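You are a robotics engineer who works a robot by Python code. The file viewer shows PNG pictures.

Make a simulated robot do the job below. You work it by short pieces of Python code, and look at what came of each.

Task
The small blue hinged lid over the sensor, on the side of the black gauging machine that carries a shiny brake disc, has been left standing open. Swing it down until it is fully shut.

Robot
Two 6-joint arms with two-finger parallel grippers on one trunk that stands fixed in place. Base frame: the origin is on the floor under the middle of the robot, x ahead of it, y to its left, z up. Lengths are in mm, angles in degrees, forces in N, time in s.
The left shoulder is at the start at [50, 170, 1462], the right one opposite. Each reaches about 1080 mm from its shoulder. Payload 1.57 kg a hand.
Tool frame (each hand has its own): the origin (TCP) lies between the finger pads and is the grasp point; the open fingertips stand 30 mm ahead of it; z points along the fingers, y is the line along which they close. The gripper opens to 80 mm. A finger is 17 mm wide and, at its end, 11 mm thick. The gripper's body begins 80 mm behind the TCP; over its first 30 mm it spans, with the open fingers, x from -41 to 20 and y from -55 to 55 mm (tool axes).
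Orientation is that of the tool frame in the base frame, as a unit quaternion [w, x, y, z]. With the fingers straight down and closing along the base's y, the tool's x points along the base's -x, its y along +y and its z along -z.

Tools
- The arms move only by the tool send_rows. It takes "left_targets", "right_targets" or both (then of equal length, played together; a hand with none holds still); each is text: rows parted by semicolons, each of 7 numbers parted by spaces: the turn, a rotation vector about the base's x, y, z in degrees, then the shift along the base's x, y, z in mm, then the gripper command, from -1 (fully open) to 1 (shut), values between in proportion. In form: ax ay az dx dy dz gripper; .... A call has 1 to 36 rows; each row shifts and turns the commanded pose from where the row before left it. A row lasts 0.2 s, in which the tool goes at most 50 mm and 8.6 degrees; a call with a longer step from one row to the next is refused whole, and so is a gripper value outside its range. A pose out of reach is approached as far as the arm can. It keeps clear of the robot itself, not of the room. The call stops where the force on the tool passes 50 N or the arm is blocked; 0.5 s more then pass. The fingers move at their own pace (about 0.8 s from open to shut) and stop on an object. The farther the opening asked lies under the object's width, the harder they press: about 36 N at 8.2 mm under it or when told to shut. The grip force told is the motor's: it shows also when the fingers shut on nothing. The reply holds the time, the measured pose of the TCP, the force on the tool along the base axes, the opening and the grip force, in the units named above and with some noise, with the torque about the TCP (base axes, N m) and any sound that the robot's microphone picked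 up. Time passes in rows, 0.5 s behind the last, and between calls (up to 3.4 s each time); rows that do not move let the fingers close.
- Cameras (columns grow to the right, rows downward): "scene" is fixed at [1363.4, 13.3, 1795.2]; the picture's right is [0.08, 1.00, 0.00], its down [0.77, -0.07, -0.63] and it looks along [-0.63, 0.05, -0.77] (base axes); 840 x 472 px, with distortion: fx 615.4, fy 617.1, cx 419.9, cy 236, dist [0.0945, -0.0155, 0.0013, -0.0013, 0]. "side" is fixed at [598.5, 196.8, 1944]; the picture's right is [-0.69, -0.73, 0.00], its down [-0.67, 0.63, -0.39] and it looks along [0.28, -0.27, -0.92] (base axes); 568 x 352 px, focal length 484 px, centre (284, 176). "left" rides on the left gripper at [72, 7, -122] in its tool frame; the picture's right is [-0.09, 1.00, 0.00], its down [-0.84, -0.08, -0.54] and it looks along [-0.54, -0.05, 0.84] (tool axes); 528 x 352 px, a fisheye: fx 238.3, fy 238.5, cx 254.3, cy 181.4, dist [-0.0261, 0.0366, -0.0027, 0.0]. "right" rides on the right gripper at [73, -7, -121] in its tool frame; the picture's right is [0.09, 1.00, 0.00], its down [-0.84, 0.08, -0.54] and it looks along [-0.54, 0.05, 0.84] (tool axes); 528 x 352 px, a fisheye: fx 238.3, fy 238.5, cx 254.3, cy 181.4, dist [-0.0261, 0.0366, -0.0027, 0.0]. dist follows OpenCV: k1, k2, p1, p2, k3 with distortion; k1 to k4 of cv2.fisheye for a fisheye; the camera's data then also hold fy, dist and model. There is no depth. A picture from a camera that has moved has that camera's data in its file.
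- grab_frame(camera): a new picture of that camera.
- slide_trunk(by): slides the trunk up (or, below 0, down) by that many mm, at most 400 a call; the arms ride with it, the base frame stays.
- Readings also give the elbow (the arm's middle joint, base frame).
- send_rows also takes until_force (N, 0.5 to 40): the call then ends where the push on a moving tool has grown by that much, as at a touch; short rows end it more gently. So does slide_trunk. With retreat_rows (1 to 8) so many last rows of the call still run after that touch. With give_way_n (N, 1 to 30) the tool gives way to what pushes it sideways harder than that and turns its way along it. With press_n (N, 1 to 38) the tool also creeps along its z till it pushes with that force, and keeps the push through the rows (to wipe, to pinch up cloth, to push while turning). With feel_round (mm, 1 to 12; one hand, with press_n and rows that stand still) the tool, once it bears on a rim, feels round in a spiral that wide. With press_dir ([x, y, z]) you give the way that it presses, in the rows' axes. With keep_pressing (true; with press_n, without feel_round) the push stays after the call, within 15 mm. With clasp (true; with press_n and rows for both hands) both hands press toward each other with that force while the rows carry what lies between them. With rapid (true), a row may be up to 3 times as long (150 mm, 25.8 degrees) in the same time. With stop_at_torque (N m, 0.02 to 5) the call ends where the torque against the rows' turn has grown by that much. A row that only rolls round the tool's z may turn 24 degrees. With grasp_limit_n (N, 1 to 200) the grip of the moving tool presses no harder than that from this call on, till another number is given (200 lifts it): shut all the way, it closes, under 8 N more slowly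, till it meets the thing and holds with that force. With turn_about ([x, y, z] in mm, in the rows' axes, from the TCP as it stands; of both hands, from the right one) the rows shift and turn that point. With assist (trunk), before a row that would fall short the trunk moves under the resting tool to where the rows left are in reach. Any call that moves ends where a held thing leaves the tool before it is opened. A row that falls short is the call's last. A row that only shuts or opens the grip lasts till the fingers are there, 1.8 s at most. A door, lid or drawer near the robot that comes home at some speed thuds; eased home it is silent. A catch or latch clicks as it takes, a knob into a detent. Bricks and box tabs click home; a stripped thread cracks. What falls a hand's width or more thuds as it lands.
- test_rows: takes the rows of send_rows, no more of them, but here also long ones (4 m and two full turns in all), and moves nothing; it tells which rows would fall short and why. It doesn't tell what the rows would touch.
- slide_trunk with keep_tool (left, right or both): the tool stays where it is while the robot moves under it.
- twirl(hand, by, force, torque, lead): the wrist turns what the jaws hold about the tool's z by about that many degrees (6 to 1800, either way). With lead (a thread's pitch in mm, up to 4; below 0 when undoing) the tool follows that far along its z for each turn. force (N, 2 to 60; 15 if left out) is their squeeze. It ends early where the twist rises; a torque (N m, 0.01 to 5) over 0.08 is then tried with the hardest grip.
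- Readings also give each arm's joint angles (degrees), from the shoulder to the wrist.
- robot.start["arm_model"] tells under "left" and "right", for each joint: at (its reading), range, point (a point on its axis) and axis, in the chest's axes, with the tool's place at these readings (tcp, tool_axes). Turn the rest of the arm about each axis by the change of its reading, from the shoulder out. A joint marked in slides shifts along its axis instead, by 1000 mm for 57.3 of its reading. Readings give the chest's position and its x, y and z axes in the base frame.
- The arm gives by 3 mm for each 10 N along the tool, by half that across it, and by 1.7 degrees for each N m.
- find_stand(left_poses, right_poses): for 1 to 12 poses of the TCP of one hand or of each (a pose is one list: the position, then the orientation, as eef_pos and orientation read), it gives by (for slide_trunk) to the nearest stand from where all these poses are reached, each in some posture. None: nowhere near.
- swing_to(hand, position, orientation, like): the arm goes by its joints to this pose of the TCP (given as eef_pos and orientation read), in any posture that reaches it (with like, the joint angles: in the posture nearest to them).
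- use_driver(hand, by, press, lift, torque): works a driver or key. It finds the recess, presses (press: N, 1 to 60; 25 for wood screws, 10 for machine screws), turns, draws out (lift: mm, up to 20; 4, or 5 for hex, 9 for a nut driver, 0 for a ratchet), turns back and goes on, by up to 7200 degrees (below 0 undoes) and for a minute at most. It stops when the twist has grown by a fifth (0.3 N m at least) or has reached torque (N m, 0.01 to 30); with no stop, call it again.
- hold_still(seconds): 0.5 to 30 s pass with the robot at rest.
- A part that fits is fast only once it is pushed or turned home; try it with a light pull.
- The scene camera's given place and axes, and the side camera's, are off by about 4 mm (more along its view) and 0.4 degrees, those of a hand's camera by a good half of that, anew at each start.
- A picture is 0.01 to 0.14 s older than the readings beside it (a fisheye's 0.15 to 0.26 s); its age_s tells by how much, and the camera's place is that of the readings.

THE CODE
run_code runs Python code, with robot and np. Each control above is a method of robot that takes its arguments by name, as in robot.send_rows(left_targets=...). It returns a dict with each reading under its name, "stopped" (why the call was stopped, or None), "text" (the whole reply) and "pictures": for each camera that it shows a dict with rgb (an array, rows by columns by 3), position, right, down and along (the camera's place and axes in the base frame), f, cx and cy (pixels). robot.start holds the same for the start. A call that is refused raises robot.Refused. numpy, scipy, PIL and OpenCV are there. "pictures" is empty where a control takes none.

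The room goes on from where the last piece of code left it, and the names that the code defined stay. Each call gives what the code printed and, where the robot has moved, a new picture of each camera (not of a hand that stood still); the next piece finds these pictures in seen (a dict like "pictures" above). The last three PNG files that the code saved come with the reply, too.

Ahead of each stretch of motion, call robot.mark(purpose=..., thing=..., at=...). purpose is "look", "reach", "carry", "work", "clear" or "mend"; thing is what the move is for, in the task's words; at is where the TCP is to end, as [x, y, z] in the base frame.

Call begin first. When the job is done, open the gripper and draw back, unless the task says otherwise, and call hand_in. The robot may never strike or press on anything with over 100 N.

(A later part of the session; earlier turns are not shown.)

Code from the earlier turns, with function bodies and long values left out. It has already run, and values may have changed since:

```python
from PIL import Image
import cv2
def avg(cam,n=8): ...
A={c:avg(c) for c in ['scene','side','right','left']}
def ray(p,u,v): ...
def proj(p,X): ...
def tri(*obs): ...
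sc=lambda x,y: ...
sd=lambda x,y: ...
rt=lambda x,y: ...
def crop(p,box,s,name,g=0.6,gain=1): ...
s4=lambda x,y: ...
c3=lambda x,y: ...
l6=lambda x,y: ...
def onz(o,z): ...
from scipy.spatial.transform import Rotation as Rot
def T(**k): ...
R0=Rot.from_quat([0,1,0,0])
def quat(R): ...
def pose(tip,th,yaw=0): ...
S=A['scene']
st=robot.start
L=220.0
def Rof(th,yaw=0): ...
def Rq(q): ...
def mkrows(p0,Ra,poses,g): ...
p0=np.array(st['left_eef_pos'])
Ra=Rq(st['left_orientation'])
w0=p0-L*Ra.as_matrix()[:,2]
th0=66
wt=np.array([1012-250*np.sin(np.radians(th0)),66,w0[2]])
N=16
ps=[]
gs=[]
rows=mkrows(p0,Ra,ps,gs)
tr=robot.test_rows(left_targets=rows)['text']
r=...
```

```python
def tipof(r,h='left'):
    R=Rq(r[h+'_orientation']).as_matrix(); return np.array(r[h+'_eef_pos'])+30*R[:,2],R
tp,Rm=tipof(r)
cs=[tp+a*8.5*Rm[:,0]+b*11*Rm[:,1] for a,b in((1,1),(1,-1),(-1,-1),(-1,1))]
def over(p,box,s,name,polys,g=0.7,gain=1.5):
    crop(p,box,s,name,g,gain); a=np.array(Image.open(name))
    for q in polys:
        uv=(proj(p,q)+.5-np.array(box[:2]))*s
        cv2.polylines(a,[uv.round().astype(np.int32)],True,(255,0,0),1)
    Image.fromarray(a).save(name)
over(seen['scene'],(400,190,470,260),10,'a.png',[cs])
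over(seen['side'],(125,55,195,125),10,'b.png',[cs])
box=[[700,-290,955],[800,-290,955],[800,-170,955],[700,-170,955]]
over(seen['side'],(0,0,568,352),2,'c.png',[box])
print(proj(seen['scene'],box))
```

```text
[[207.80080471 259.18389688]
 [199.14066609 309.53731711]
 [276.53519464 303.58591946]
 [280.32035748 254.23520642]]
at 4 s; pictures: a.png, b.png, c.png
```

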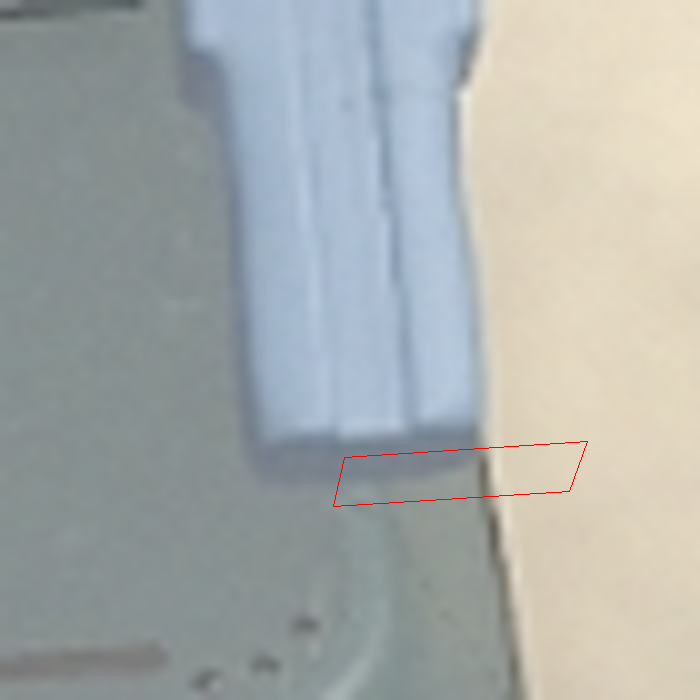

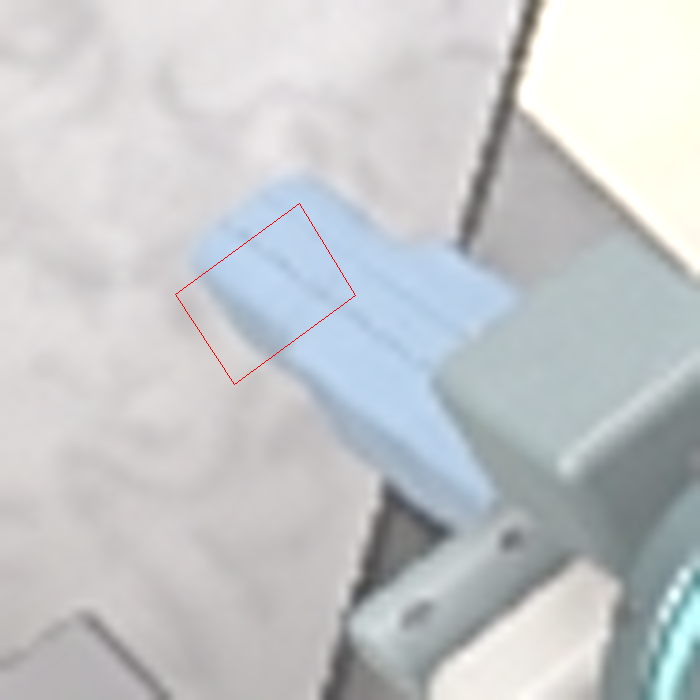

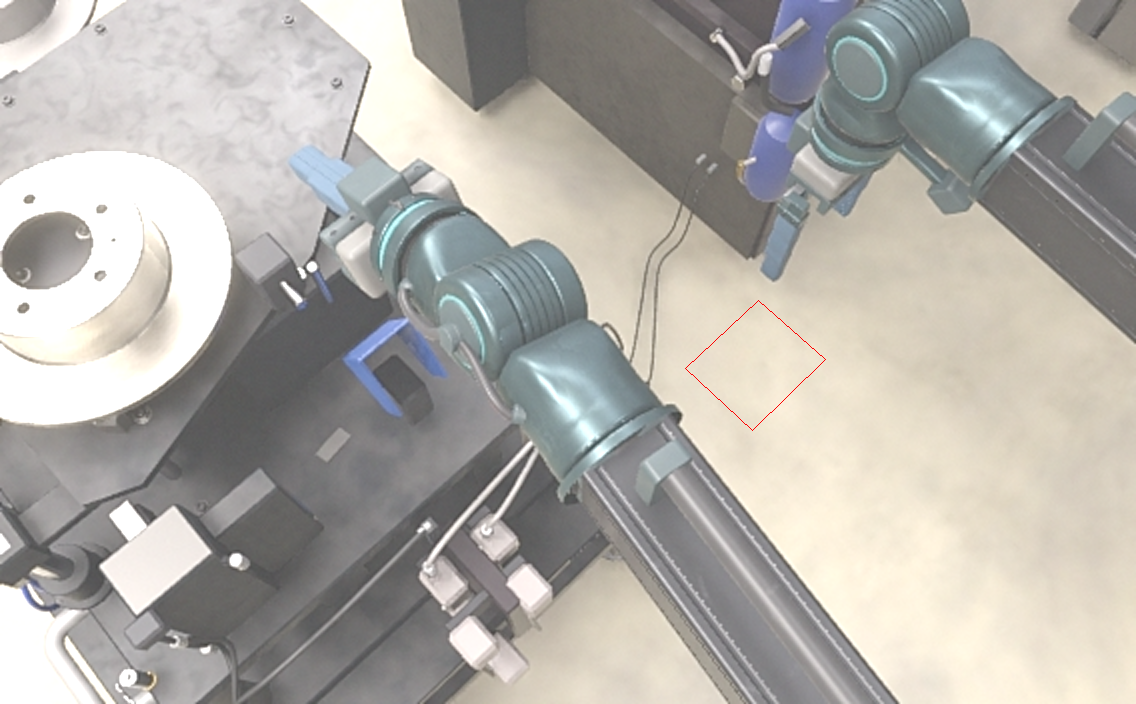

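```python
robot.mark(purpose='reach',thing='small blue hinged lid',at=[984,66,1125])
r=robot.slide_trunk(by=-245);print(r['text'])
B={c:avg(c,5) for c in ['scene','side','right','left']}
crop(B['left'],(130,0,400,200),4,'a.png',0.7,1.5)
crop(B['right'],(300,180,528,352),5,'b.png',0.7,1.5)
crop(B['scene'],(360,280,520,472),5,'c.png',0.7,1.5)
```

```text
t: 7.5
left_eef_pos: [984.2, 66.3, 1126.1]
left_orientation: [0.543, -0.001, 0.839, -0.001]
left_ft_force: [-0.4, 0.9, -0.1]
left_moment: [-0.01, 0.0, -0.02]
left_opening: 0.1
left_grip_force: 27.9
left_joint angles: [-8.1, 0.0, 8.6, 10.7, -17.7, -25.3, 19.6]
left_elbow: [680.5, 78.2, 1217.3]
right_eef_pos: [751.6, -231.8, 995.4]
right_orientation: [-0.001, 0.0, 1.0, 0.0]
right_ft_force: [-0.5, 0.1, -0.4]
right_moment: [-0.04, 0.0, 0.02]
right_opening: 79.9
right_grip_force: 0.0
right_joint angles: [5.0, 0.0, 7.8, 9.6, 0.0, -90.0, -5.0]
right_elbow: [651.2, -222.0, 1215.9]
trunk travel left (down, up): [-722.0, 248.0]
chest position: [2.2, 0.8, 1216.3]
chest axes: [[1.0, 0.0, -0.0017], [0.0, 1.0, 0.0003], [0.0017, -0.0003, 1.0]]
at 7 s; pictures: scene, right, left, side, a.png, b.png, c.png
```

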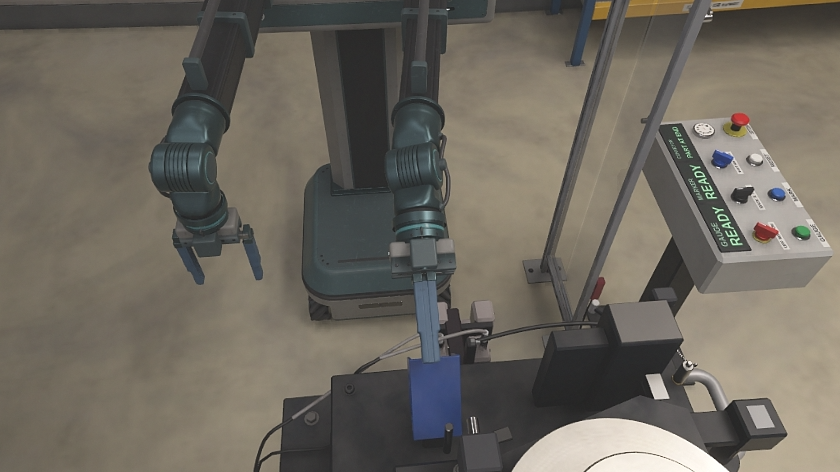

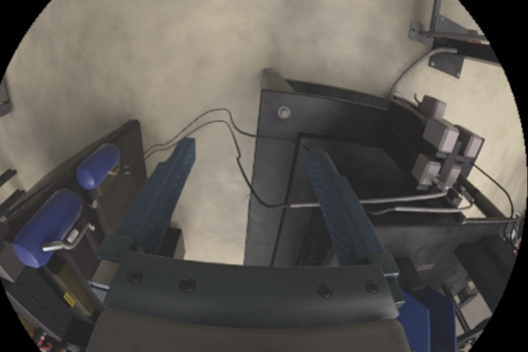

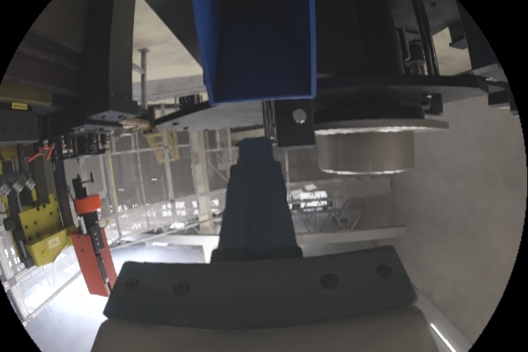

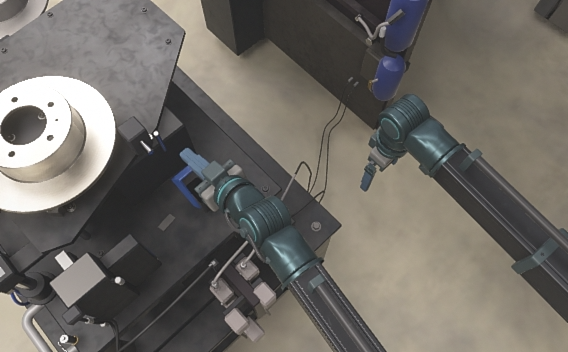

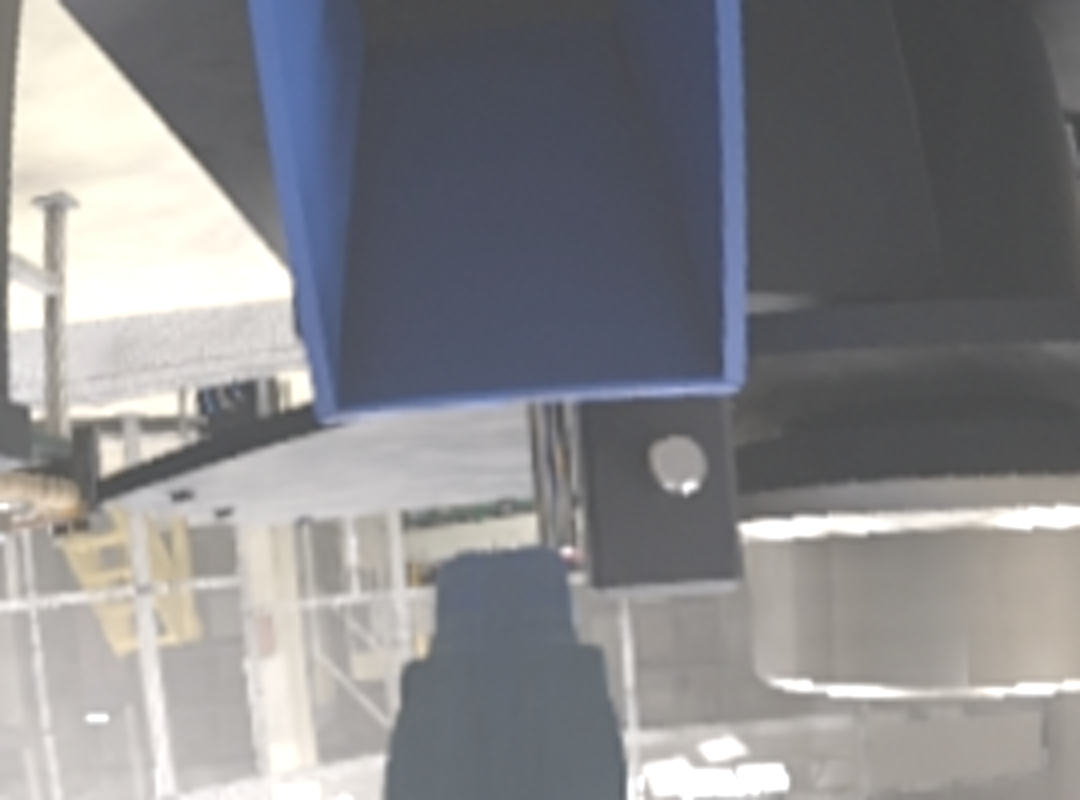

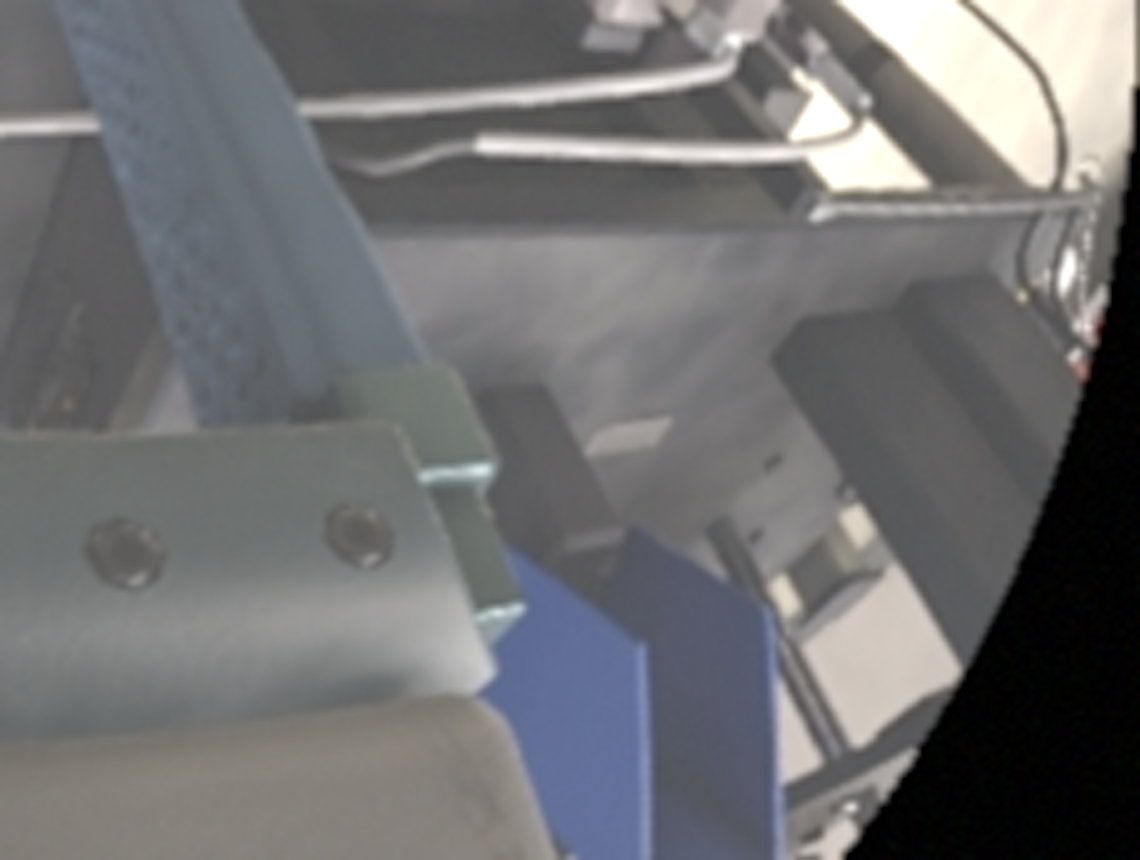

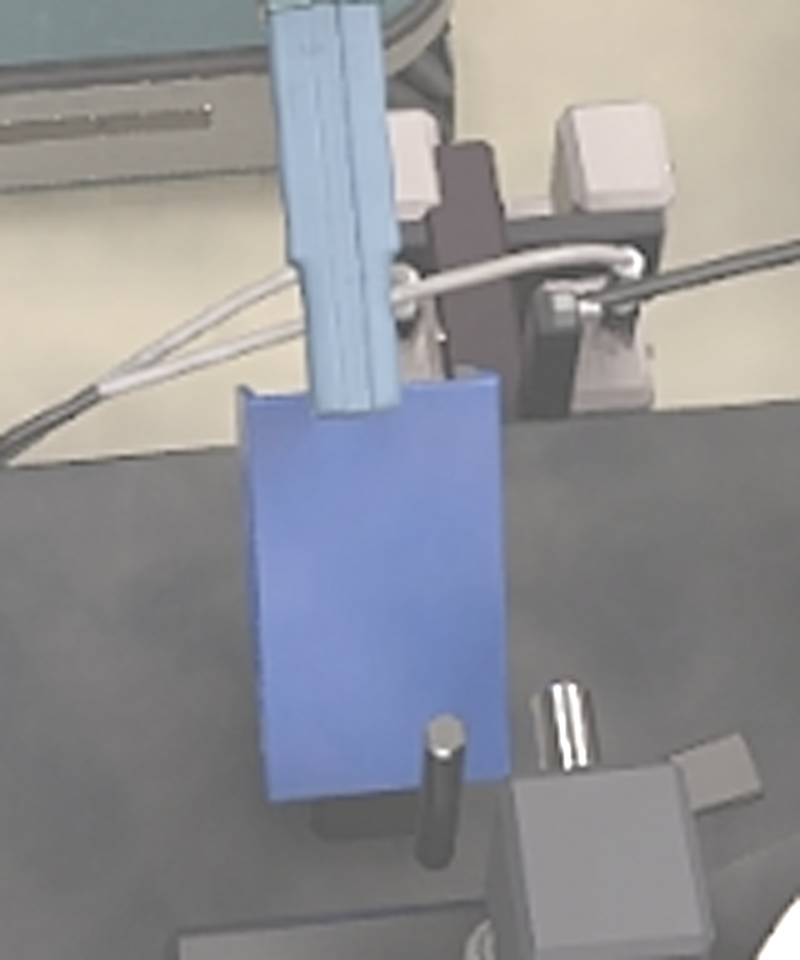

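```python
l4=lambda x,y:(B['left'],130+x/4-.5,y/4-.5)
r5=lambda x,y:(B['right'],300+x/5-.5,180+y/5-.5)
print(tri(l4(320,422),sd(588,262)),tri(l4(320,422),sc(210,208)))
print(tri(l4(744,391),sd(352,452)),tri(l4(744,391),sc(558,178)),tri(l4(744,391),rt(580,607)))
print('cheek',tri(r5(645,643),sd(755,522)),tri(r5(770,607),sd(545,705)),tri(r5(632,527),sd(480,690)))
print('sensor',tri(r5(545,386),sd(600,742)),tri(r5(620,528),sd(550,645)))
tp,Rm=tipof(r);print(tp,proj(B['left'],tp+8.5*Rm[:,0]),l4(500,549)[1:])
H=np.array([1049.,982.]);Rl=121.;ov=20.
wz=r['left_eef_pos'][2]-L*Rm[2,2];print('wz',wz)
from scipy.optimize import brentq
def at_phi(phi,y=70):
    u=np.array([-np.cos(np.radians(phi)),np.sin(np.radians(phi))])
    def corner(th):
        t=np.radians(th)
        return H+Rl*u+ov*np.array([np.sin(t),-np.cos(t)]) if phi>90-th else H+(Rl-ov)*u
    f=lambda th: wz-250*np.cos(np.radians(th))-8.5*np.sin(np.radians(th))-corner(th)[1]
    th=brentq(f,3,80);c=corner(th);R=Rof(th);M=R.as_matrix()
    return np.array([c[0],y,c[1]])-8.5*M[:,0]-30*M[:,2],R,th
for ph in range(60,-11,-5):
    p,R,th=at_phi(ph);print(ph,p.round(1),round(th,1),(p-L*R.as_matrix()[:,2]).round(1))
```

```text
(array([ 996.9,   35.8, 1079.7]), [2.0, 2.0]) (array([ 985.7,   36.1, 1081.9]), [4.0, 4.0])
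(array([ 994.8,  103.3, 1081.3]), [3.8, 3.8]) (array([ 982.9,  100.3, 1081.8]), [3.9, 3.9]) (array([ 990.6,  105.8, 1080.8]), [0.4, 0.4])
cheek (array([ 947.7,   37.9, 1009.1]), [4.7, 4.7]) (array([ 948. ,  100.5, 1007.2]), [3.8, 3.8]) (array([986.5, 102.3, 944.5]), [2.6, 2.6])
sensor (array([977.4,  83.6, 881.9]), [4.1, 4.1]) (array([979.3,  84.6, 950.1]), [5.1, 5.1])
[1011.56828826   66.28221816 1113.81275126] [[256.43651227 140.94476398]] (254.5, 136.75)
wz 1216.2064907706663
60 [ 984.5   70.  1099.3] 57.9 [ 798.2   70.  1216.2]
55 [ 976.    70.  1093.7] 56.2 [ 793.3   70.  1216.2]
50 [ 968.1   70.  1087.4] 54.2 [ 789.7   70.  1216.2]
45 [ 960.8   70.  1080.4] 51.9 [ 787.7   70.  1216.2]
40 [ 954.4   70.  1072.9] 49.4 [ 787.5   70.  1216.2]
35 [ 950.1   70.  1066.6] 47.1 [ 788.8   70.  1216.2]
30 [ 946.5   70.  1059.8] 44.7 [ 791.8   70.  1216.2]
25 [ 943.7   70.  1052.7] 42.0 [ 796.6   70.  1216.2]
20 [ 941.8   70.  1045.2] 39.0 [ 803.4   70.  1216.2]
15 [ 940.9   70.  1037.5] 35.7 [ 812.6   70.  1216.2]
10 [ 940.9   70.  1029.5] 31.9 [ 824.5   70.  1216.2]
5 [ 942.    70.  1021.3] 27.6 [ 839.9   70.  1216.2]
0 [ 944.4   70.  1013. ] 22.5 [ 860.1   70.  1216.2]
-5 [ 948.5   70.  1004.4] 15.7 [ 889.1   70.  1216.2]
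Traceback (most recent call last):
  File "code9", line 21, in <module>
    p,R,th=at_phi(ph);print(ph,p.round(1),round(th,1),(p-L*R.as_matrix()[:,2]).round(1))
           ~~~~~~^^^^
  File "code9", line 18, in at_phi
    th=brentq(f,3,80);c=corner(th);R=Rof(th);M=R.as_matrix()
ValueError: f(a) and f(b) must have different signs
at 7 s; pictures: none, as the robot has not moved
```

```python
H=np.array([1051.,978.])
p0=np.array(r['left_eef_pos']);Ra=Rq(r['left_orientation'])
wa=p0-L*Ra.as_matrix()[:,2]
p1,R1,th1=at_phi(59);wb=p1-L*R1.as_matrix()[:,2]
ps=[]
for s in np.linspace(0,1,7)[1:]:
    th=65.8+(th1-65.8)*s;R=Rof(th);p=wa+(wb-wa)*s+L*R.as_matrix()[:,2];ps.append((p,R))
for ph in np.linspace(59,10,21)[1:]:
    ps.append(at_phi(ph)[:2])
rows=mkrows(p0,Ra,ps,1)
tr=robot.test_rows(left_targets=rows)['text'];print(tr,ps[-1][0])
if 'every row' in tr:
    robot.mark(purpose='work',thing='small blue hinged lid',at=[float(x) for x in ps[-1][0]])
    r=robot.send_rows(left_targets=rows,until_force=15);print(r['text'])
```

```text
every row is in reach [ 943.87295299   70.         1025.76348819]
t: 13.9
left_eef_pos: [943.5, 71.2, 1023.3]
left_orientation: [0.261, 0.001, 0.965, 0.002]
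left_ft_force: [0.5, 0.7, -0.4]
left_moment: [-0.01, 0.0, 0.01]
left_opening: 0.1
left_grip_force: 28.0
left_joint angles: [-7.4, 0.0, 10.1, 12.1, -4.5, -59.9, 8.5]
left_elbow: [731.0, 82.6, 1219.3]
right_eef_pos: [753.1, -231.5, 993.7]
right_orientation: [-0.001, 0.0, 1.0, 0.0]
right_ft_force: [0.7, -0.3, 0.1]
right_moment: [0.0, 0.01, 0.02]
right_opening: 79.9
right_grip_force: 0.0
right_joint angles: [4.9, 0.0, 7.8, 9.6, 0.0, -90.0, -4.9]
right_elbow: [651.3, -220.0, 1216.1]
left joints allow a turn about the tool's z of: [180.0, -160.0]
trunk travel left (down, up): [-722.0, 248.0]
chest position: [2.1, -1.3, 1216.5]
chest axes: [[1.0, 0.0, -0.0018], [0.0, 1.0, 0.0003], [0.0018, -0.0003, 1.0]]
at 14 s; pictures: scene, left, side
```

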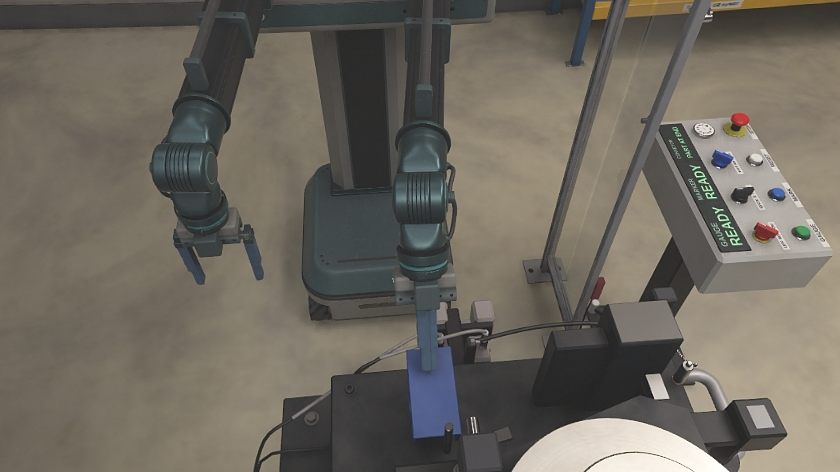

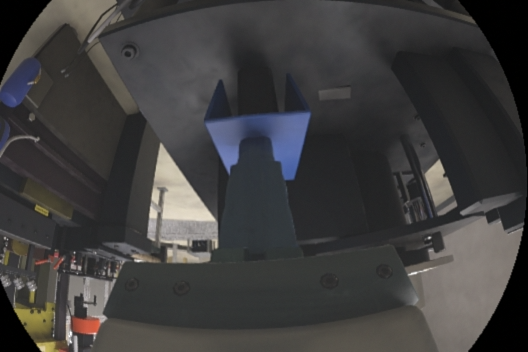

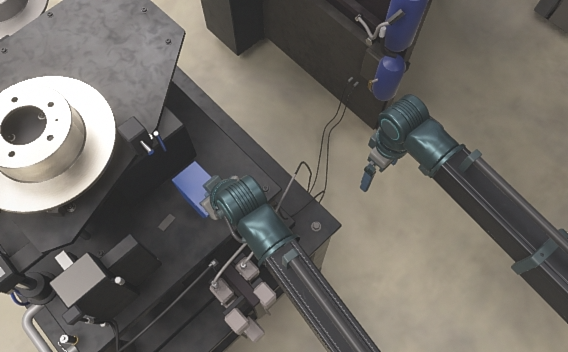

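```python
C={c:avg(c,5) for c in ['scene','side','right','left']}
crop(C['left'],(170,30,350,200),6,'a.png',0.7,2)
crop(C['right'],(350,220,480,352),7,'b.png',0.7,2)
crop(C['scene'],(380,330,520,472),7,'c.png',0.7,1.5)
print(tipof(r))
```

```text
(array([958.62183407,  71.30020503, 997.39015451]), array([[-8.63667520e-01,  8.86575387e-04,  5.04061136e-01],
       [ 2.97593138e-03,  9.99989994e-01,  3.34016777e-03],
       [-5.04053130e-01,  4.38484576e-03, -8.63661516e-01]]))
at 14 s; pictures: a.png, b.png, c.png
```

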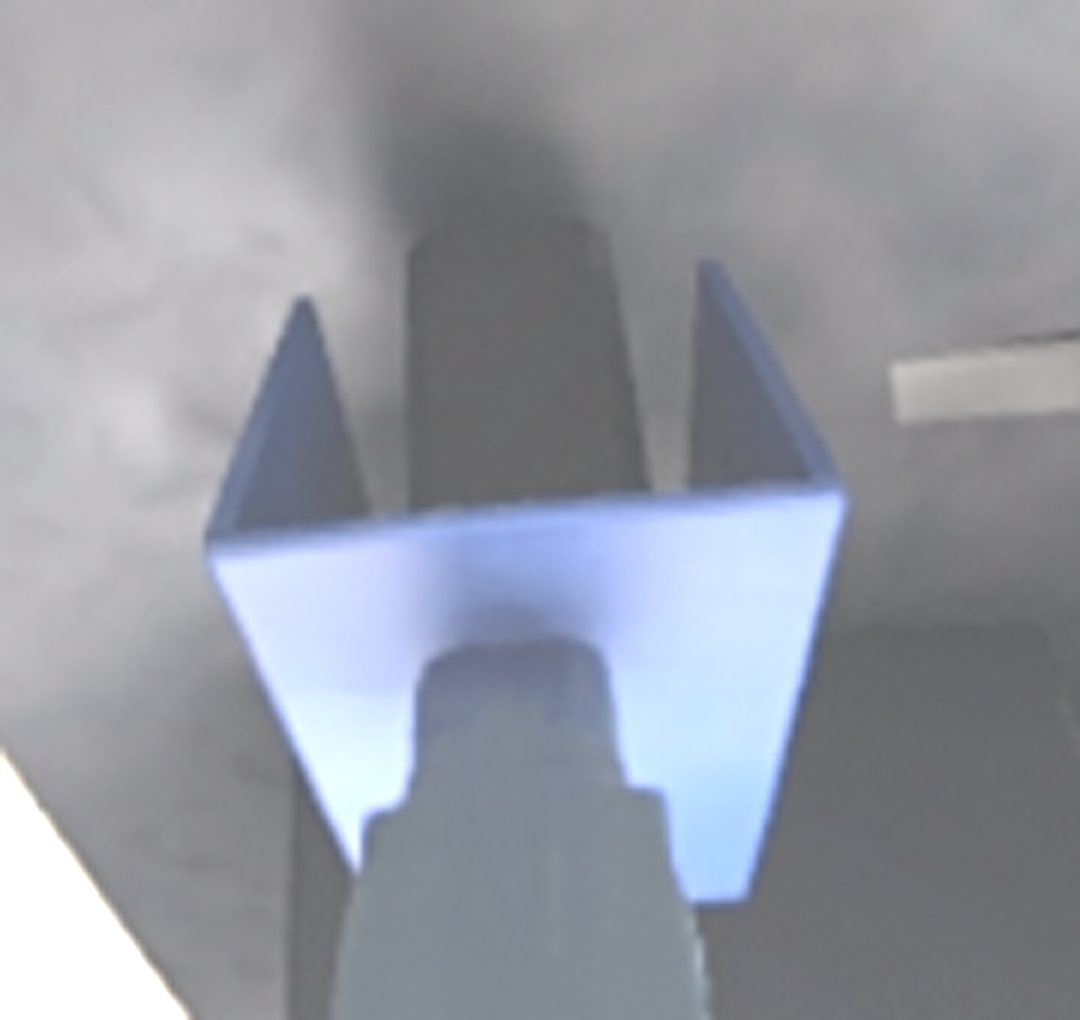

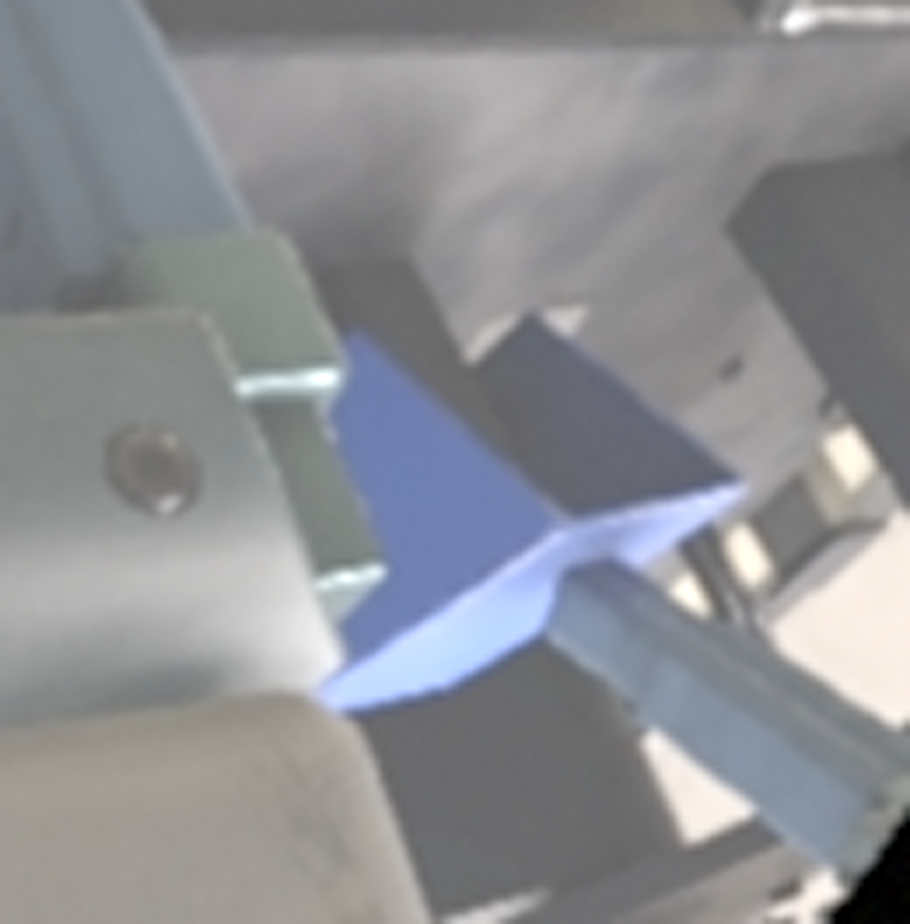

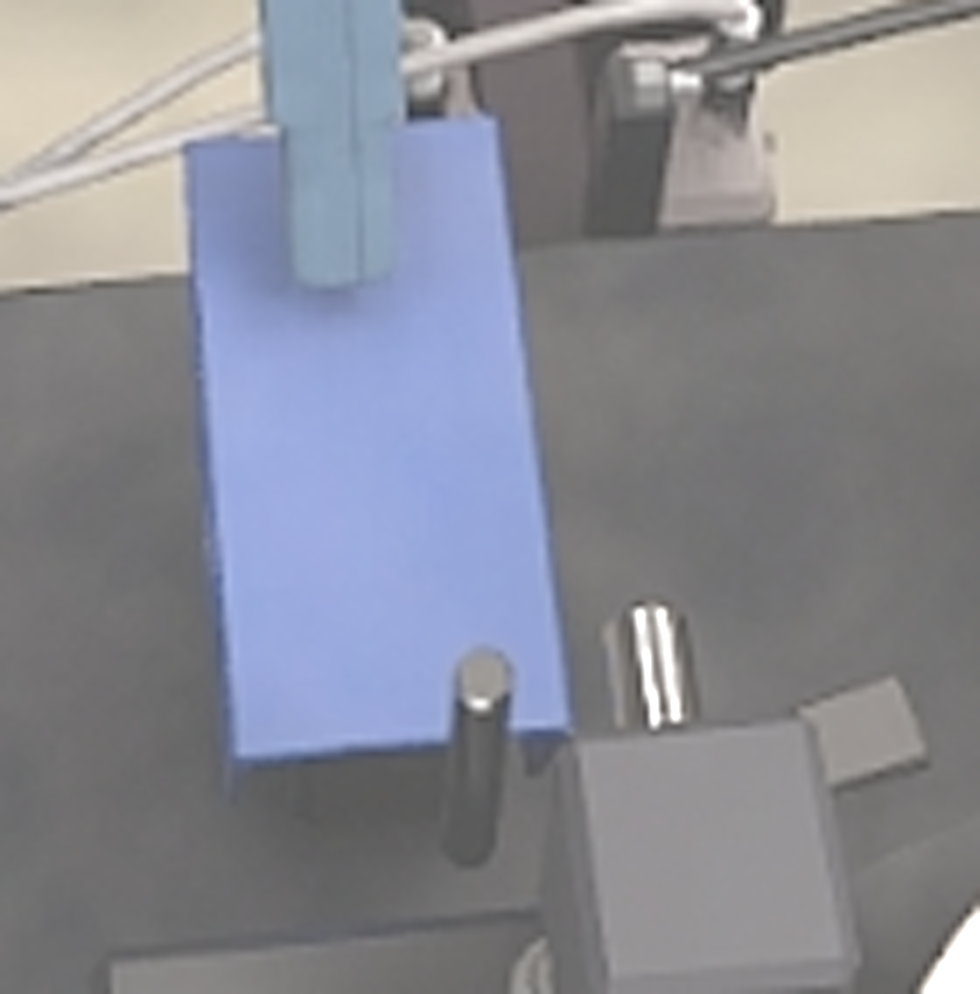

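```python
l=lambda x,y:(C['left'],170+x/6-.5,30+y/6-.5)
q=lambda x,y:(C['right'],350+x/7-.5,220+y/7-.5)
print('edge',tri(l(208,552),q(562,530)),tri(l(847,495),q(745,488)),tri(l(208,552),sc(186,145)),tri(l(847,495),sc(497,118)))
print('rear',tri(l(746,902),sc(570,725)),tri(l(746,902),q(450,688)))
print('cheek',tri(l(302,297),q(355,328)),tri(l(710,258),q(532,313)))
print('sensor foot',tri(l(606,225),q(411,259)),'sticker',tri(l(890,368),q(505,318)))
```

```text
edge (array([927.2,  39.6, 993.5]), [0.7, 0.7]) (array([928.8, 105.5, 992.5]), [1.0, 1.0]) (array([924.9,  35.3, 994.3]), [4.9, 4.9]) (array([922.9,  99.9, 996.3]), [4.4, 4.4])
rear (array([1044.3,  100. ,  978.9]), [3.9, 3.9]) (array([1048.9,  104.4,  977.2]), [0.2, 0.2])
cheek (array([958.2,  40. , 912.1]), [0.5, 0.5]) (array([957.7, 103.1, 913.3]), [1.1, 1.1])
sensor foot (array([975.8,  90. , 877.1]), [0.8, 0.8]) sticker (array([1006. ,  145.1,  882.8]), [2.3, 2.3])
at 14 s; pictures: none, as the robot has not moved
```

```python
p0,Ra=ps[-1]
ps2=[at_phi(ph)[:2] for ph in np.linspace(10,-3.5,19)[1:]]
rows=mkrows(p0,Ra,ps2,1)
tr=robot.test_rows(left_targets=rows)['text'];print(tr,ps2[-1][0])
if 'every row' in tr:
    robot.mark(purpose='work',thing='small blue hinged lid',at=[float(x) for x in at_phi(1)[0]])
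    r=robot.send_rows(left_targets=rows,until_force=6);print(r['text']);print(tipof(r)[0])
```

```text
every row is in reach [ 951.02610642   70.         1003.00376583]
t: 17.1
left_eef_pos: [945.6, 69.1, 1010.9]
left_orientation: [0.189, -0.001, 0.982, 0.0]
left_ft_force: [0.6, 0.1, 6.6]
left_moment: [0.01, -0.04, -0.01]
left_opening: 0.1
left_grip_force: 28.4
left_joint angles: [-7.1, 0.0, 11.0, 13.0, -2.8, -68.3, 7.7]
left_elbow: [763.1, 80.9, 1214.9]
right_eef_pos: [752.9, -231.5, 994.0]
right_orientation: [-0.001, 0.0, 1.0, 0.0]
right_ft_force: [1.0, 0.1, 0.1]
right_moment: [0.02, 0.0, -0.03]
right_opening: 79.9
right_grip_force: 0.1
right_joint angles: [4.9, 0.0, 7.8, 9.6, 0.0, -90.0, -4.9]
right_elbow: [650.9, -221.7, 1216.3]
left joints allow a turn about the tool's z of: [180.0, -160.0]
trunk travel left (down, up): [-722.0, 248.0]
chest position: [1.7, -1.7, 1215.8]
chest axes: [[1.0, 0.0, -0.0013], [0.0, 1.0, 0.0003], [0.0013, -0.0003, 1.0]]
stopped in row 14 (left hand): the force on the tool changed by as much as was asked; the commanded pose now lies on the row's line, as far along as the tool got
[956.73536777  69.11133948 983.04316141]
at 17 s; pictures: scene, left, side
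```

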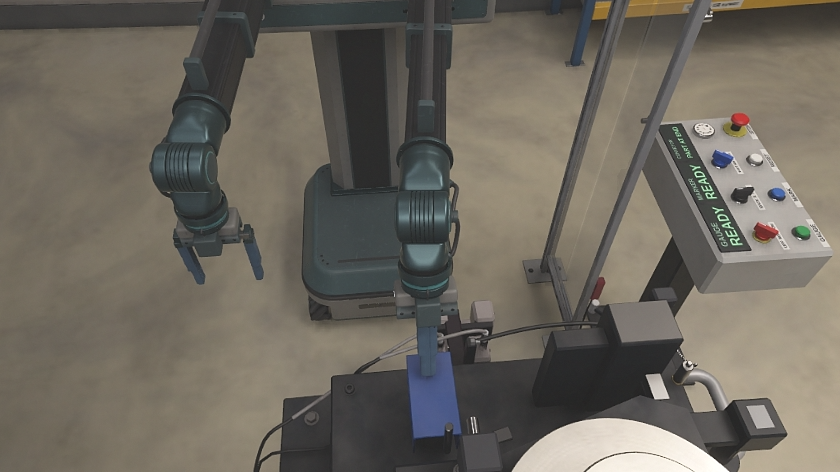

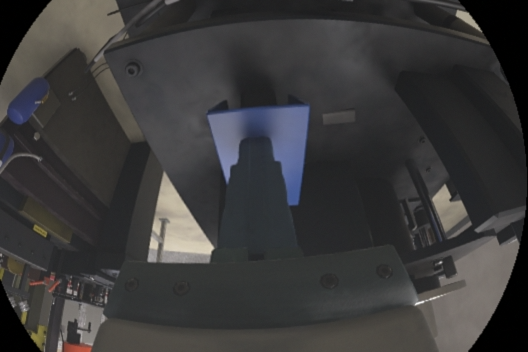

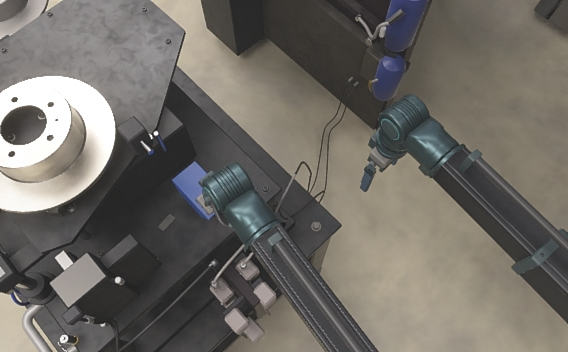

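```python
D={c:avg(c,5) for c in ['scene','side','right','left']}
crop(D['left'],(170,50,350,220),6,'a.png',0.7,2)
crop(D['right'],(350,220,480,352),7,'b.png',0.7,2)
```

```text
at 17 s; pictures: a.png, b.png
```

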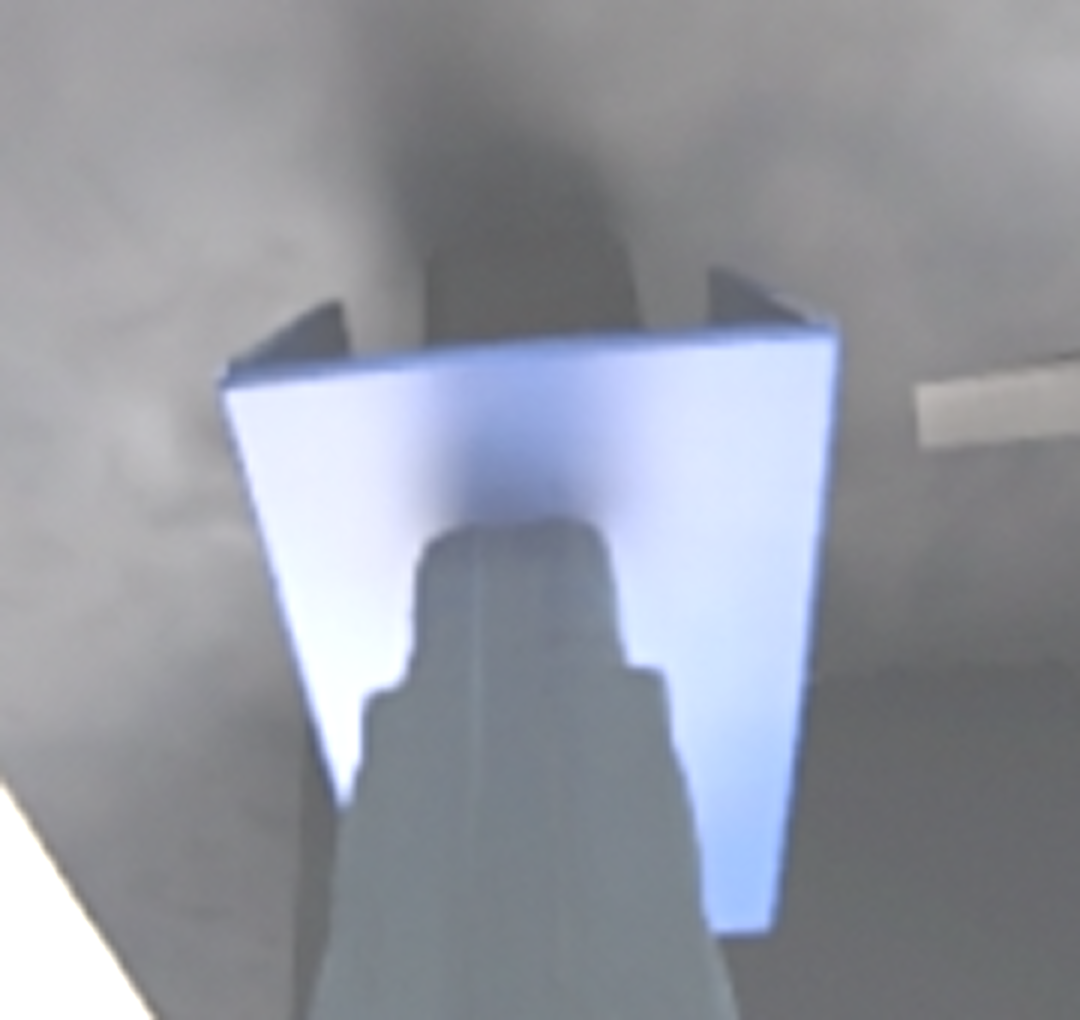

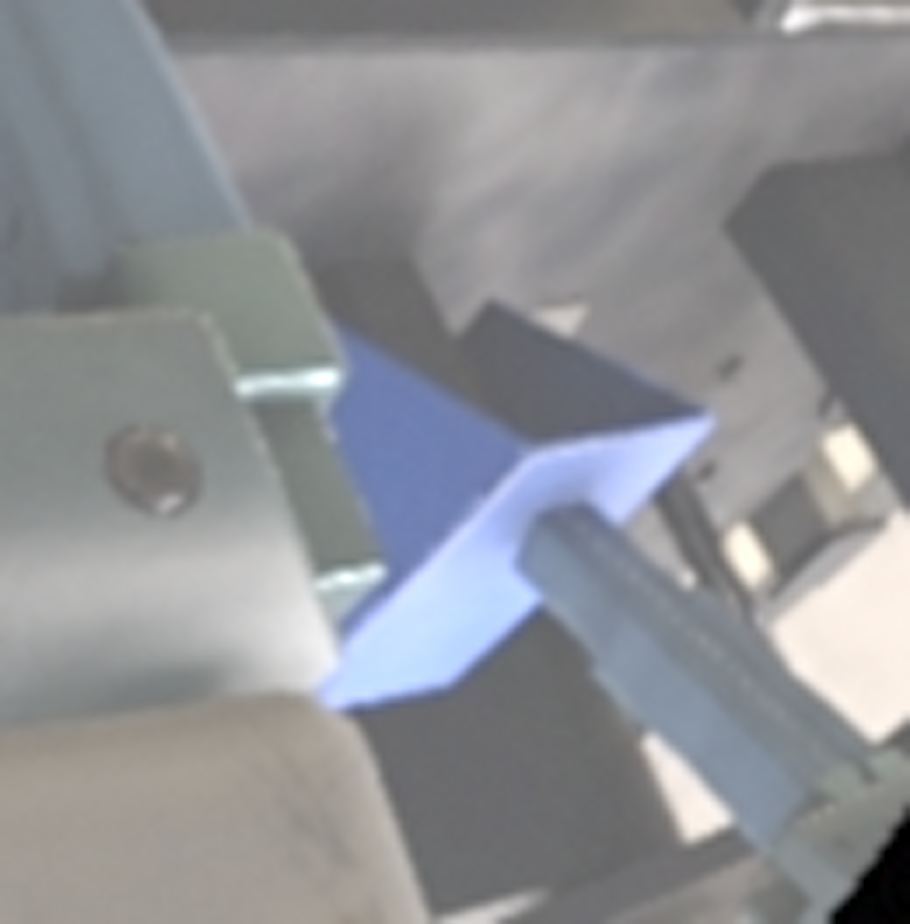

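```python
l=lambda x,y:(D['left'],170+x/6-.5,50+y/6-.5)
q=lambda x,y:(D['right'],350+x/7-.5,220+y/7-.5)
e1=tri(l(222,388),q(528,457))[0];e2=tri(l(838,333),q(716,420))[0];e3=tri(l(773,935),q(450,686))[0]
ang=np.degrees(np.arctan2(e2[2]-e3[2],e3[0]-e2[0]));print(e1,e2,e3,ang)
p0=np.array(r['left_eef_pos']);Ra=Rq(r['left_orientation']);tp,Rm=tipof(r)
wz2=p0[2]-L*Rm[2,2]
goal=np.array([880,70,1100.]);ps3=[];gs=[]
for t in np.linspace(0,1,11)[1:]:
    s=t*t*(3-2*t)
    tip=np.array([tp[0]+(goal[0]-tp[0])*s**2,tp[1],tp[2]+(goal[2]-tp[2])*s])
    th=np.degrees(np.arccos((wz2-tip[2])/250));R=Rof(th)
    ps3.append((tip-30*R.as_matrix()[:,2],R));gs.append(float(np.clip(1-2*(t-0.3)/0.5,-1,1)))
rows=mkrows(p0,Ra,ps3,gs)
tr=robot.test_rows(left_targets=rows)['text'];print(tr,ps3[-1][0])
if abs(ang)<1.5 and 'every row' in tr:
    robot.mark(purpose='clear',thing='small blue hinged lid',at=[float(x) for x in ps3[-1][0]])
    r=robot.send_rows(left_targets=rows);print(r['text'])
    E={c:avg(c,5) for c in ['scene','right']}
    crop(E['right'],(350,220,480,352),7,'a.png',0.7,2)
    crop(D['scene'],(380,330,500,450),6,'b.png',0.7,1.5)
    crop(E['scene'],(380,330,500,450),6,'c.png',0.7,1.5)
```

```text
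[926.4  40.3 974.5] [925.7 105.7 974.9] [1050.5  106.6  975.8] -0.4131835550275629
every row is in reach [ 853.37385083   69.11133948 1113.82201796]
t: 19.4
left_eef_pos: [853.0, 68.8, 1112.9]
left_orientation: [0.518, 0.002, 0.856, 0.0]
left_ft_force: [-0.6, 0.3, -0.1]
left_moment: [0.01, 0.03, -0.03]
left_opening: 79.6
left_grip_force: 0.1
left_joint angles: [-9.5, 0.0, 5.2, 7.1, -17.6, -29.0, 19.7]
left_elbow: [556.2, 86.2, 1217.5]
right_eef_pos: [753.0, -231.5, 993.9]
right_orientation: [-0.001, 0.0, 1.0, 0.0]
right_ft_force: [0.2, 0.4, -0.1]
right_moment: [-0.04, -0.01, -0.04]
right_opening: 79.9
right_grip_force: 0.0
right_joint angles: [4.9, 0.0, 7.8, 9.6, 0.0, -90.0, -4.9]
right_elbow: [652.3, -222.4, 1220.1]
left joints allow a turn about the tool's z of: [190.0, -150.0]
trunk travel left (down, up): [-722.0, 248.0]
chest position: [1.9, -1.7, 1215.8]
chest axes: [[1.0, 0.0, -0.0015], [0.0, 1.0, 0.0003], [0.0015, -0.0003, 1.0]]
at 19 s; pictures: scene, left, side, a.png, b.png, c.png
```

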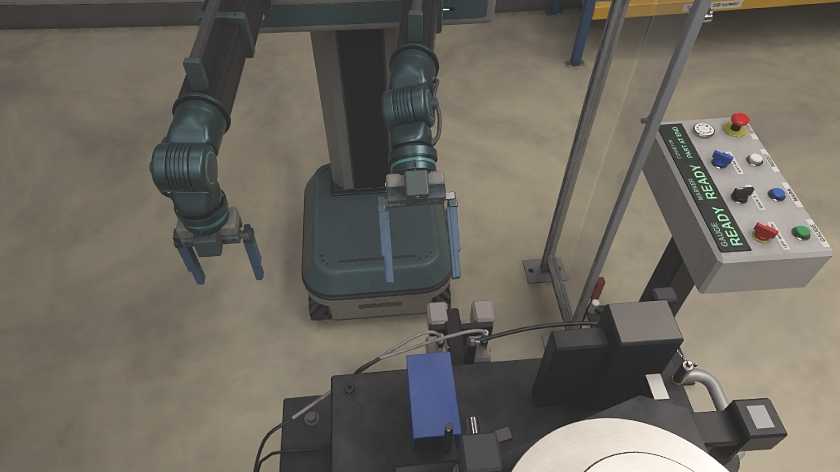

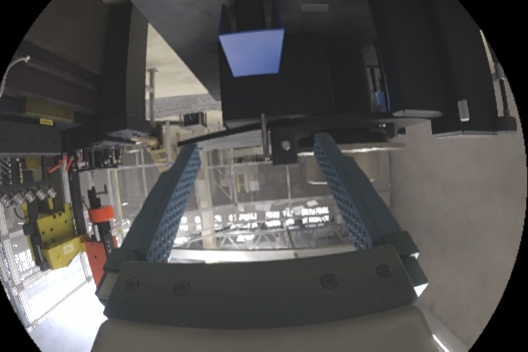

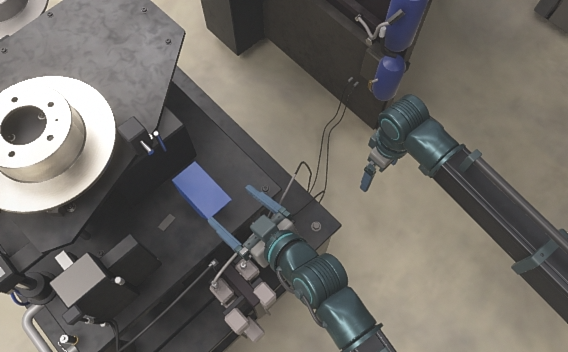

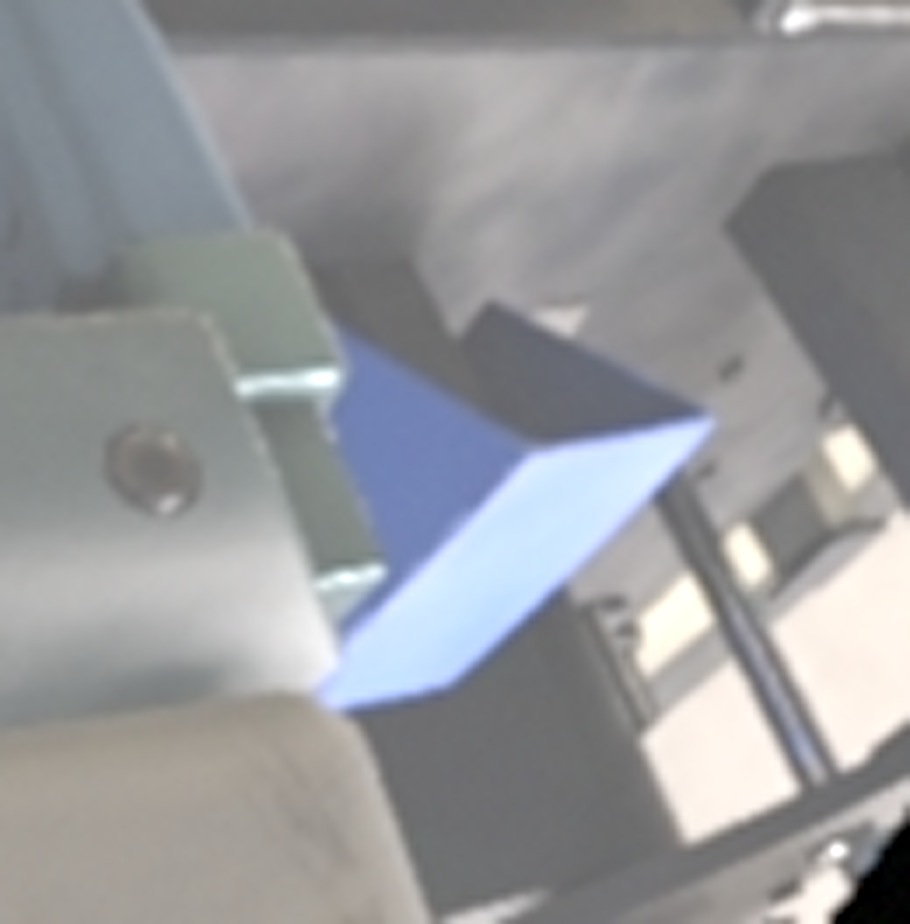

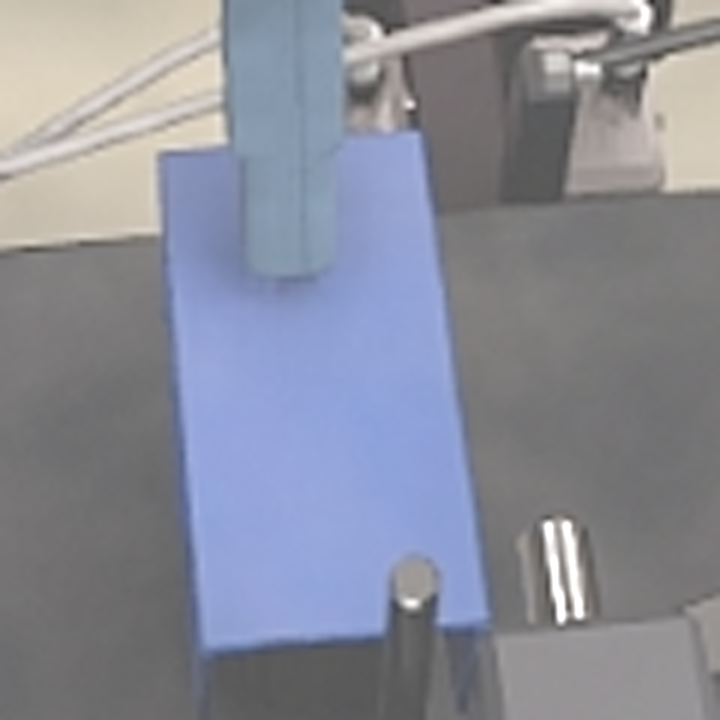

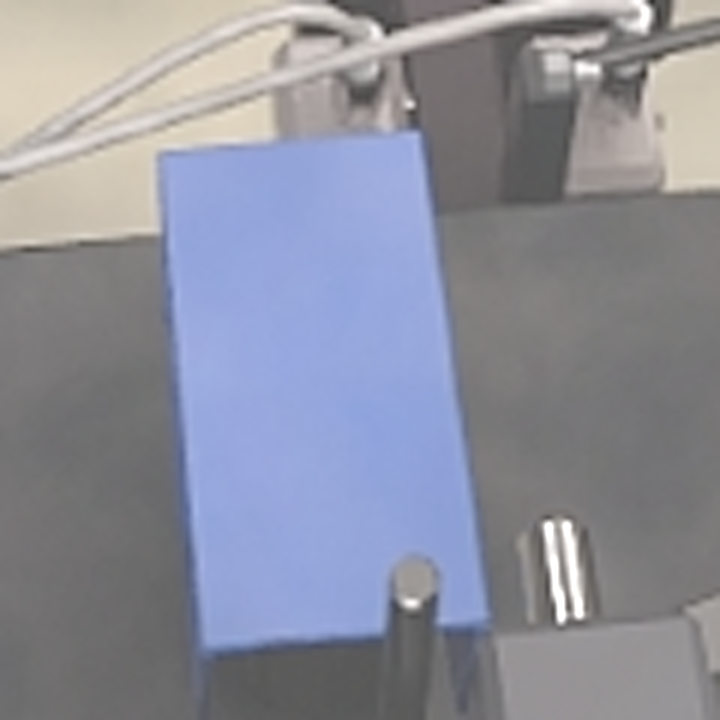

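Request:
hand_in()

```text
Handed in.
```

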